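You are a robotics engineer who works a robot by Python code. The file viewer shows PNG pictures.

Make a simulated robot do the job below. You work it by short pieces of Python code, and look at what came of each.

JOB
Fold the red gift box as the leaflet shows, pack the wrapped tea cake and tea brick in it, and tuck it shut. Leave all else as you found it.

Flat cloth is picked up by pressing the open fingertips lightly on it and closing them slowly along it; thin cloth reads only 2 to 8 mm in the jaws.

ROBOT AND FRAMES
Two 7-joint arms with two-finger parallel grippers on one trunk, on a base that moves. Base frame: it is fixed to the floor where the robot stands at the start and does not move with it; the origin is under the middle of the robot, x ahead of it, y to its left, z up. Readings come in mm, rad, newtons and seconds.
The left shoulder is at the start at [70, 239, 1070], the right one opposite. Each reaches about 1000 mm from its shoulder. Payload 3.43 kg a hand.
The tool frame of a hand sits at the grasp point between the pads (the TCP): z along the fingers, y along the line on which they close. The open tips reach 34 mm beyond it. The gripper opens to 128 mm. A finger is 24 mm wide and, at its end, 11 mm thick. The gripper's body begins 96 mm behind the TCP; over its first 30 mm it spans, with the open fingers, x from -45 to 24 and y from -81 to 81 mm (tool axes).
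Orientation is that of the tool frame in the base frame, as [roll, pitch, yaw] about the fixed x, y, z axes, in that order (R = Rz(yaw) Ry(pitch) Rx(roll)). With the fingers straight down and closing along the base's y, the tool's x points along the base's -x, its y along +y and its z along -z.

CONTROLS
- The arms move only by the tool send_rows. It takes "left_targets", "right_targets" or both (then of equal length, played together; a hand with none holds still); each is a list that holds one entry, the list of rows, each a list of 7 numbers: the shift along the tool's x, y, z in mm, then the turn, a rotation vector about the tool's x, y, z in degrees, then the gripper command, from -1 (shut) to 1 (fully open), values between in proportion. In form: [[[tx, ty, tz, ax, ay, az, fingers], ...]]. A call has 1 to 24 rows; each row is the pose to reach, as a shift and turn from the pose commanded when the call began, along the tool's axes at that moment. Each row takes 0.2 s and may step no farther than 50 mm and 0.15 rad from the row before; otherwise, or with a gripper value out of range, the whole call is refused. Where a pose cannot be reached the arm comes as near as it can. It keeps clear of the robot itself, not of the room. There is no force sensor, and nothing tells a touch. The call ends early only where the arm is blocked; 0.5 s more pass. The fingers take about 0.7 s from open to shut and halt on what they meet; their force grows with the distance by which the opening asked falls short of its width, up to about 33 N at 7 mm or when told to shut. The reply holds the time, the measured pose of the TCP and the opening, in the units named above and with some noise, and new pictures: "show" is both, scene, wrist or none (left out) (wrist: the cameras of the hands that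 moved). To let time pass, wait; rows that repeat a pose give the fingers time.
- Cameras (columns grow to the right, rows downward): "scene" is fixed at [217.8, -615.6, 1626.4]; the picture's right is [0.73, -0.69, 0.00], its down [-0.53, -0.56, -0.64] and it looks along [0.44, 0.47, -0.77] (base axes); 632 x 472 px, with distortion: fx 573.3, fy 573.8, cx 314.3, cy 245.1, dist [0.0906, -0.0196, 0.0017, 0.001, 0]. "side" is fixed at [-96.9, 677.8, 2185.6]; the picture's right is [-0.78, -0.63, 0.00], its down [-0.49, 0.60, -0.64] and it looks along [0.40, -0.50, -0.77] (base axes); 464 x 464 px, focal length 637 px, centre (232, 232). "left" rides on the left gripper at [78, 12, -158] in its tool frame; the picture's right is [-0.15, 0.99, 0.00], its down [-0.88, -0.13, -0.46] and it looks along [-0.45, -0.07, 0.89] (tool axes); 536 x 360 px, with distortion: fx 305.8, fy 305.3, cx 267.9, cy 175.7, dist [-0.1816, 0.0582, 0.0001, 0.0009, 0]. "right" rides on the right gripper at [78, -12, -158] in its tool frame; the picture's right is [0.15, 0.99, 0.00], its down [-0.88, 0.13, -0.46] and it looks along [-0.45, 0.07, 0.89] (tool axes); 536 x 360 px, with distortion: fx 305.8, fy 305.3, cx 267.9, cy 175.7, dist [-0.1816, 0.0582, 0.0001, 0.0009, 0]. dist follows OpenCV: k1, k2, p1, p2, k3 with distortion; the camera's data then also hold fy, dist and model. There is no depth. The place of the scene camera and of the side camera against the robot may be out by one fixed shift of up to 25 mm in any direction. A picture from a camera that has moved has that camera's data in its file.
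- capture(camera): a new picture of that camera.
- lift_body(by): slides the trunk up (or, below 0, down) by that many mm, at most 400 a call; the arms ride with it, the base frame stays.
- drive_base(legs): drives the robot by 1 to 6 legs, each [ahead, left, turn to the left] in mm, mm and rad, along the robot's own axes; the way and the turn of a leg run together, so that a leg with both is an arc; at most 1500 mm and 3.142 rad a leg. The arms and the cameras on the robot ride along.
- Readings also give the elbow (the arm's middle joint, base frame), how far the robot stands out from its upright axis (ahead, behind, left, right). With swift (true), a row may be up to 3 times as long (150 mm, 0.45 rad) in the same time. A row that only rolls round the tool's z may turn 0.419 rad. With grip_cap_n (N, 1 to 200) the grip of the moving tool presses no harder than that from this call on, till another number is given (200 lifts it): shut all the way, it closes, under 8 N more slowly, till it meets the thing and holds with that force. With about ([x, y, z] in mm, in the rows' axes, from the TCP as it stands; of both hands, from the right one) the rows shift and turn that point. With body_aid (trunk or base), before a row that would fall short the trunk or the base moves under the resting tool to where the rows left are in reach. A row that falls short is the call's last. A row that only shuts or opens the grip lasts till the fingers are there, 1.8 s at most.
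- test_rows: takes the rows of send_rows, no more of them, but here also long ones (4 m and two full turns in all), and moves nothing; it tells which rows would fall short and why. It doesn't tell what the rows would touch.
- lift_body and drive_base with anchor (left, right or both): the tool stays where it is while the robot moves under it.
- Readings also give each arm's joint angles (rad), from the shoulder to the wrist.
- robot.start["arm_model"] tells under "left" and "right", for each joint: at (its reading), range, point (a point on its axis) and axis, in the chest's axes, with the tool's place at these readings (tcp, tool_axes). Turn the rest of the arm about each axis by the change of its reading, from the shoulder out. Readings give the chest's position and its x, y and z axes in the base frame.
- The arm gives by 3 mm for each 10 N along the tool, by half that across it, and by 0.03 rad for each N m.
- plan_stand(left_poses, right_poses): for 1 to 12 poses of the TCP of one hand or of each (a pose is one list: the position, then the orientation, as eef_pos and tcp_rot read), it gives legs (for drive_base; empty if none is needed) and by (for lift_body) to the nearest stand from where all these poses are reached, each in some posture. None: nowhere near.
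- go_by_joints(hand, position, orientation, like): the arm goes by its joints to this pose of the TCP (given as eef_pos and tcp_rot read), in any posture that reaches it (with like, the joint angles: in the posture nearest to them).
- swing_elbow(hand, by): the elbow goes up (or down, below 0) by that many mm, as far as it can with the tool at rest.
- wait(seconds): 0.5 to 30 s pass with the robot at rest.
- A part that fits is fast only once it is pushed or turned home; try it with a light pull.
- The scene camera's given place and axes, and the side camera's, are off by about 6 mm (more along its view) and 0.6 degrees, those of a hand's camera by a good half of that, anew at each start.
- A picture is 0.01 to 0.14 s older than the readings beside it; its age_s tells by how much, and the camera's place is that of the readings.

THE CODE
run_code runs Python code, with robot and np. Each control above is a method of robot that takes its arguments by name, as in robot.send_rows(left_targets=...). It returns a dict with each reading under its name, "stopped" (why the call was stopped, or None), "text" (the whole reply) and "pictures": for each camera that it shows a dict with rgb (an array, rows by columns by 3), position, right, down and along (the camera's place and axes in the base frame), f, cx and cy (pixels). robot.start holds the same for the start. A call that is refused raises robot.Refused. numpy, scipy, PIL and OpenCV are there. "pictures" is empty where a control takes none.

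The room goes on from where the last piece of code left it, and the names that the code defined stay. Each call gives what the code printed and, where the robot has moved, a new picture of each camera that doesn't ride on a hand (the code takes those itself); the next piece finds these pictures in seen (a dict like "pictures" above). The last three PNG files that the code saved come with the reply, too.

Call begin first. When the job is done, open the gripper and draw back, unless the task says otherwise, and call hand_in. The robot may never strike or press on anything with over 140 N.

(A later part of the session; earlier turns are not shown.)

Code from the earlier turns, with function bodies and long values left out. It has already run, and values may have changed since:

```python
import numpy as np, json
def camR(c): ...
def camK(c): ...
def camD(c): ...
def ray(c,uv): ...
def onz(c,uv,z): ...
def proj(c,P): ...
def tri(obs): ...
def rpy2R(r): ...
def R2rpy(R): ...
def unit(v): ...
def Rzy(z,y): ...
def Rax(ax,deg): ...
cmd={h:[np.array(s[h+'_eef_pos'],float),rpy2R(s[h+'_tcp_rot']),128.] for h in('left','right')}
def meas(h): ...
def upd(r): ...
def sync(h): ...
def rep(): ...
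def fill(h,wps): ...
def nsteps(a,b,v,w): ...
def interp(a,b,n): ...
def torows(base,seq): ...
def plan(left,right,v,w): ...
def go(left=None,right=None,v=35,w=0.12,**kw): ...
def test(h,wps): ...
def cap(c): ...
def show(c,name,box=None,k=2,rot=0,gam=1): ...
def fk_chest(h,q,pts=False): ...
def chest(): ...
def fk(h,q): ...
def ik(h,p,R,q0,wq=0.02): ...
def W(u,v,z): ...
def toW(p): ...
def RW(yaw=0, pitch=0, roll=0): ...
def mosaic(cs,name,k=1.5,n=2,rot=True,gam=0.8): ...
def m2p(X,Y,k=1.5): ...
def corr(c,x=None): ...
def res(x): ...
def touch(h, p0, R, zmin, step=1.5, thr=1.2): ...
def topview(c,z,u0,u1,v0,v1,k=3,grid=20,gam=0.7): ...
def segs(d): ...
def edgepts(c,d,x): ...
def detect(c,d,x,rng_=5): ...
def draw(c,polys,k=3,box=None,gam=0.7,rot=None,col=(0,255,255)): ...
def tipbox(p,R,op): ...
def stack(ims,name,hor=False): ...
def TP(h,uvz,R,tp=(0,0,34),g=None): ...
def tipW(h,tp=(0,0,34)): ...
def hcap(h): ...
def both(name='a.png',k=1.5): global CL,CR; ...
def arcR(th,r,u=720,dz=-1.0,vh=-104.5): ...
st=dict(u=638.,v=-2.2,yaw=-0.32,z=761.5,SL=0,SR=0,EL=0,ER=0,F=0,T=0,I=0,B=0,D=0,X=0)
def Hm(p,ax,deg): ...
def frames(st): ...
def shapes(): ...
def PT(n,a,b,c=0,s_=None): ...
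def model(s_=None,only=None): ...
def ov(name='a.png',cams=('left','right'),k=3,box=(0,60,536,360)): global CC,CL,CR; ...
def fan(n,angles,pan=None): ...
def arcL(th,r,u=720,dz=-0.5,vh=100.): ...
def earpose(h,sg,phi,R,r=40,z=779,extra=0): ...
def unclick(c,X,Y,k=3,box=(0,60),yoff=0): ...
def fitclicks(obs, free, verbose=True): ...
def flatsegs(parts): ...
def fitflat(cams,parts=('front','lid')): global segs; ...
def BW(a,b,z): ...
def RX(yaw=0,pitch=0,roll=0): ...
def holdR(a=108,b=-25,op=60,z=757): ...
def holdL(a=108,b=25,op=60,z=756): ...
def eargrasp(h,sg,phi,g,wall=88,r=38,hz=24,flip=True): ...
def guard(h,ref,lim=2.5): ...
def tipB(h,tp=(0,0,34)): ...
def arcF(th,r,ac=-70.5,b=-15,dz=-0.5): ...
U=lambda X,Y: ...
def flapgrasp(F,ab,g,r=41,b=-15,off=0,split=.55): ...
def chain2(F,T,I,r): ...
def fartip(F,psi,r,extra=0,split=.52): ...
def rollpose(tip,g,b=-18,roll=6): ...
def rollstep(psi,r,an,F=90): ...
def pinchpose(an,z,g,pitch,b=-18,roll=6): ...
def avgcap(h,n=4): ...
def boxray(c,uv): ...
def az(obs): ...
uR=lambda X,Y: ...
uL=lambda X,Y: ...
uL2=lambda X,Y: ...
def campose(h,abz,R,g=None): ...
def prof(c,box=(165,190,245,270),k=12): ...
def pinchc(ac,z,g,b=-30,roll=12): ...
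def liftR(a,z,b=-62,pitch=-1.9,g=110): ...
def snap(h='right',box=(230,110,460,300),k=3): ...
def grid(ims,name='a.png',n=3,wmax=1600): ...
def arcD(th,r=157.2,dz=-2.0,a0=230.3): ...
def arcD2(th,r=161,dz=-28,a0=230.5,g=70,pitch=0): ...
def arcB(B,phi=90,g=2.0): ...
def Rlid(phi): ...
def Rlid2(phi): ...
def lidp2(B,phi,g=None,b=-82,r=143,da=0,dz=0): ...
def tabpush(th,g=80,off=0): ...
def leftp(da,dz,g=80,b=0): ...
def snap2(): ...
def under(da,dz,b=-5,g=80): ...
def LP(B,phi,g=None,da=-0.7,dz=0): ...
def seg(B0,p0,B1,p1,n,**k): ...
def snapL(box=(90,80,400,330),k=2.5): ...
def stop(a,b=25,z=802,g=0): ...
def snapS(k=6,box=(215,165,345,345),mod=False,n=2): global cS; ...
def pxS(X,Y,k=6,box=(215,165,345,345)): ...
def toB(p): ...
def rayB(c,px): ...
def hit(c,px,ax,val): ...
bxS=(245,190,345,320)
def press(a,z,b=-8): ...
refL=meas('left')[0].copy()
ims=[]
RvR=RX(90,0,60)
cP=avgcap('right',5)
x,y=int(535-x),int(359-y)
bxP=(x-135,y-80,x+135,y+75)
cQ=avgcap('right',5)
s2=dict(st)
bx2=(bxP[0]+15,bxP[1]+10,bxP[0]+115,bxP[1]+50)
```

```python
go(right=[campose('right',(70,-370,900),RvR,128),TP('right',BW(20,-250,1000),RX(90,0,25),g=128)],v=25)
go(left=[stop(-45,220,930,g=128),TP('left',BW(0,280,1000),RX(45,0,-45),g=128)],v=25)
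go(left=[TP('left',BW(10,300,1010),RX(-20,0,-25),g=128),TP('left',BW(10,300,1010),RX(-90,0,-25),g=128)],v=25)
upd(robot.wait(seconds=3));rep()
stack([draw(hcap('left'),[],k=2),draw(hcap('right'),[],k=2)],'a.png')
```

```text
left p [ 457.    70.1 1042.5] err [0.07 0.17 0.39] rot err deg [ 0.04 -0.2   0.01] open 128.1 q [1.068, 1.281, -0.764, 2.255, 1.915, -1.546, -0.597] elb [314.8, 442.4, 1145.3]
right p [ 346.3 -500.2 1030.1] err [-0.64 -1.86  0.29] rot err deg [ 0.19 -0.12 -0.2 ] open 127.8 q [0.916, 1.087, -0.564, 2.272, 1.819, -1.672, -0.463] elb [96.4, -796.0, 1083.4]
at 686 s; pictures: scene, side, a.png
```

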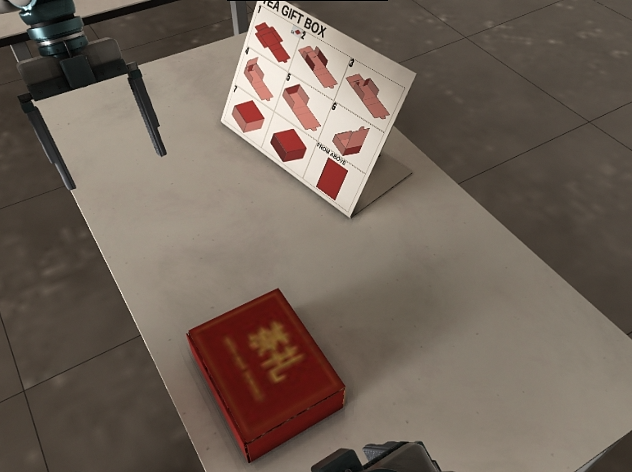

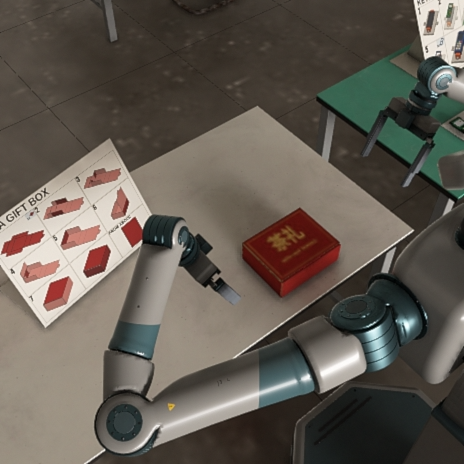

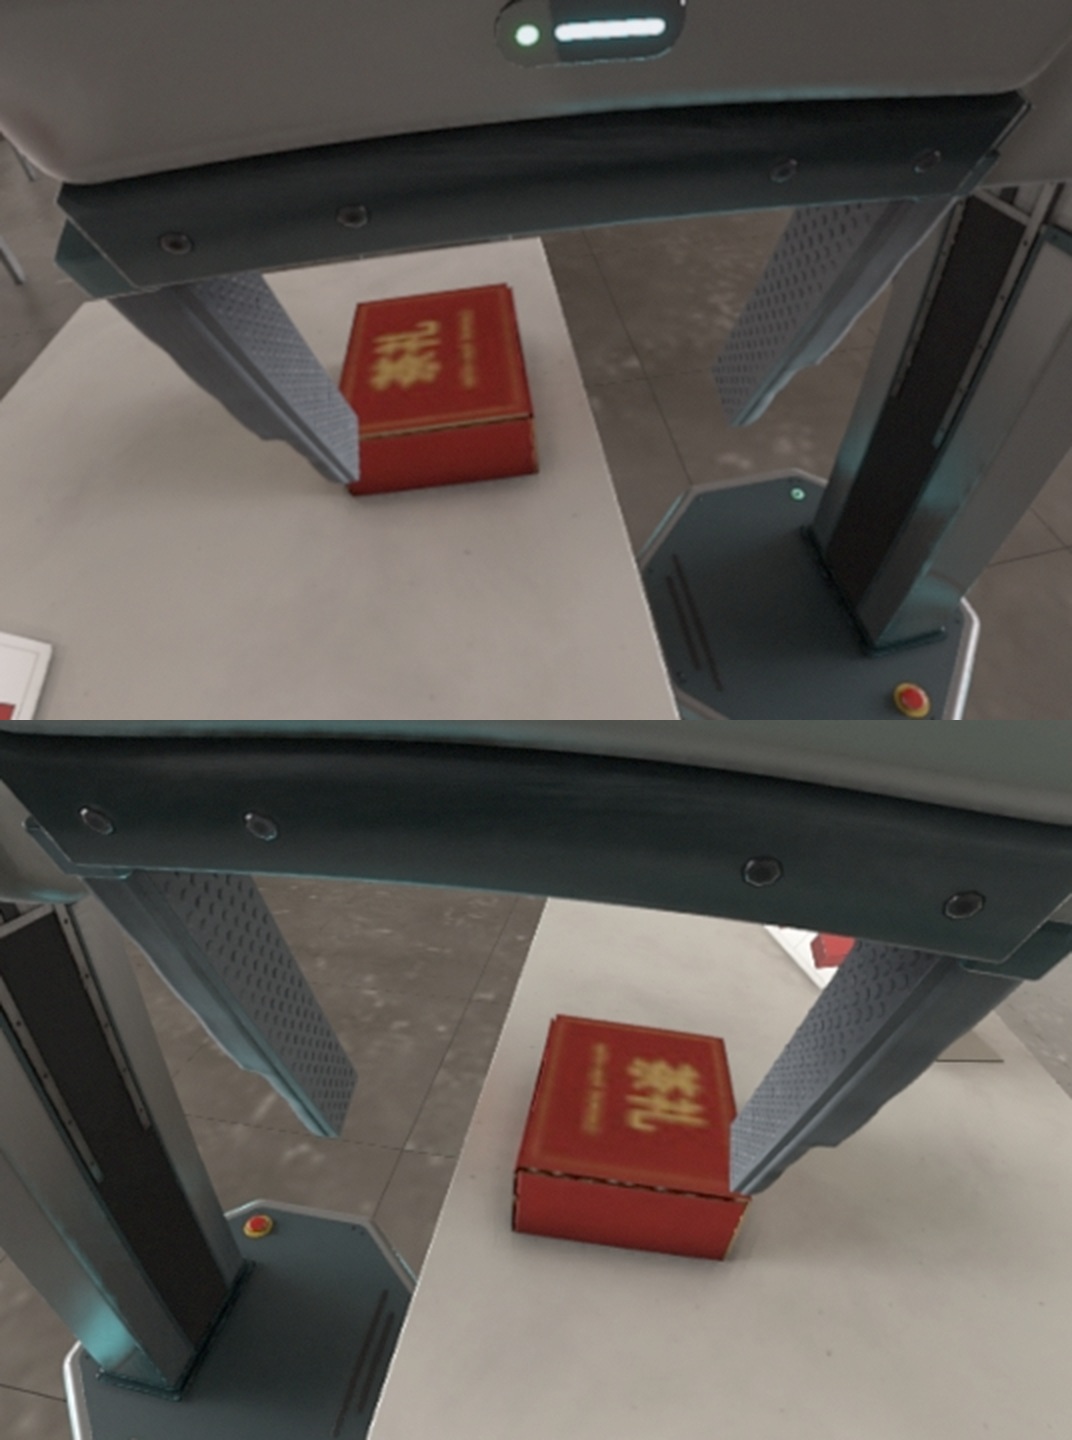

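Request:
hand_in()

```text
Handed in.
```

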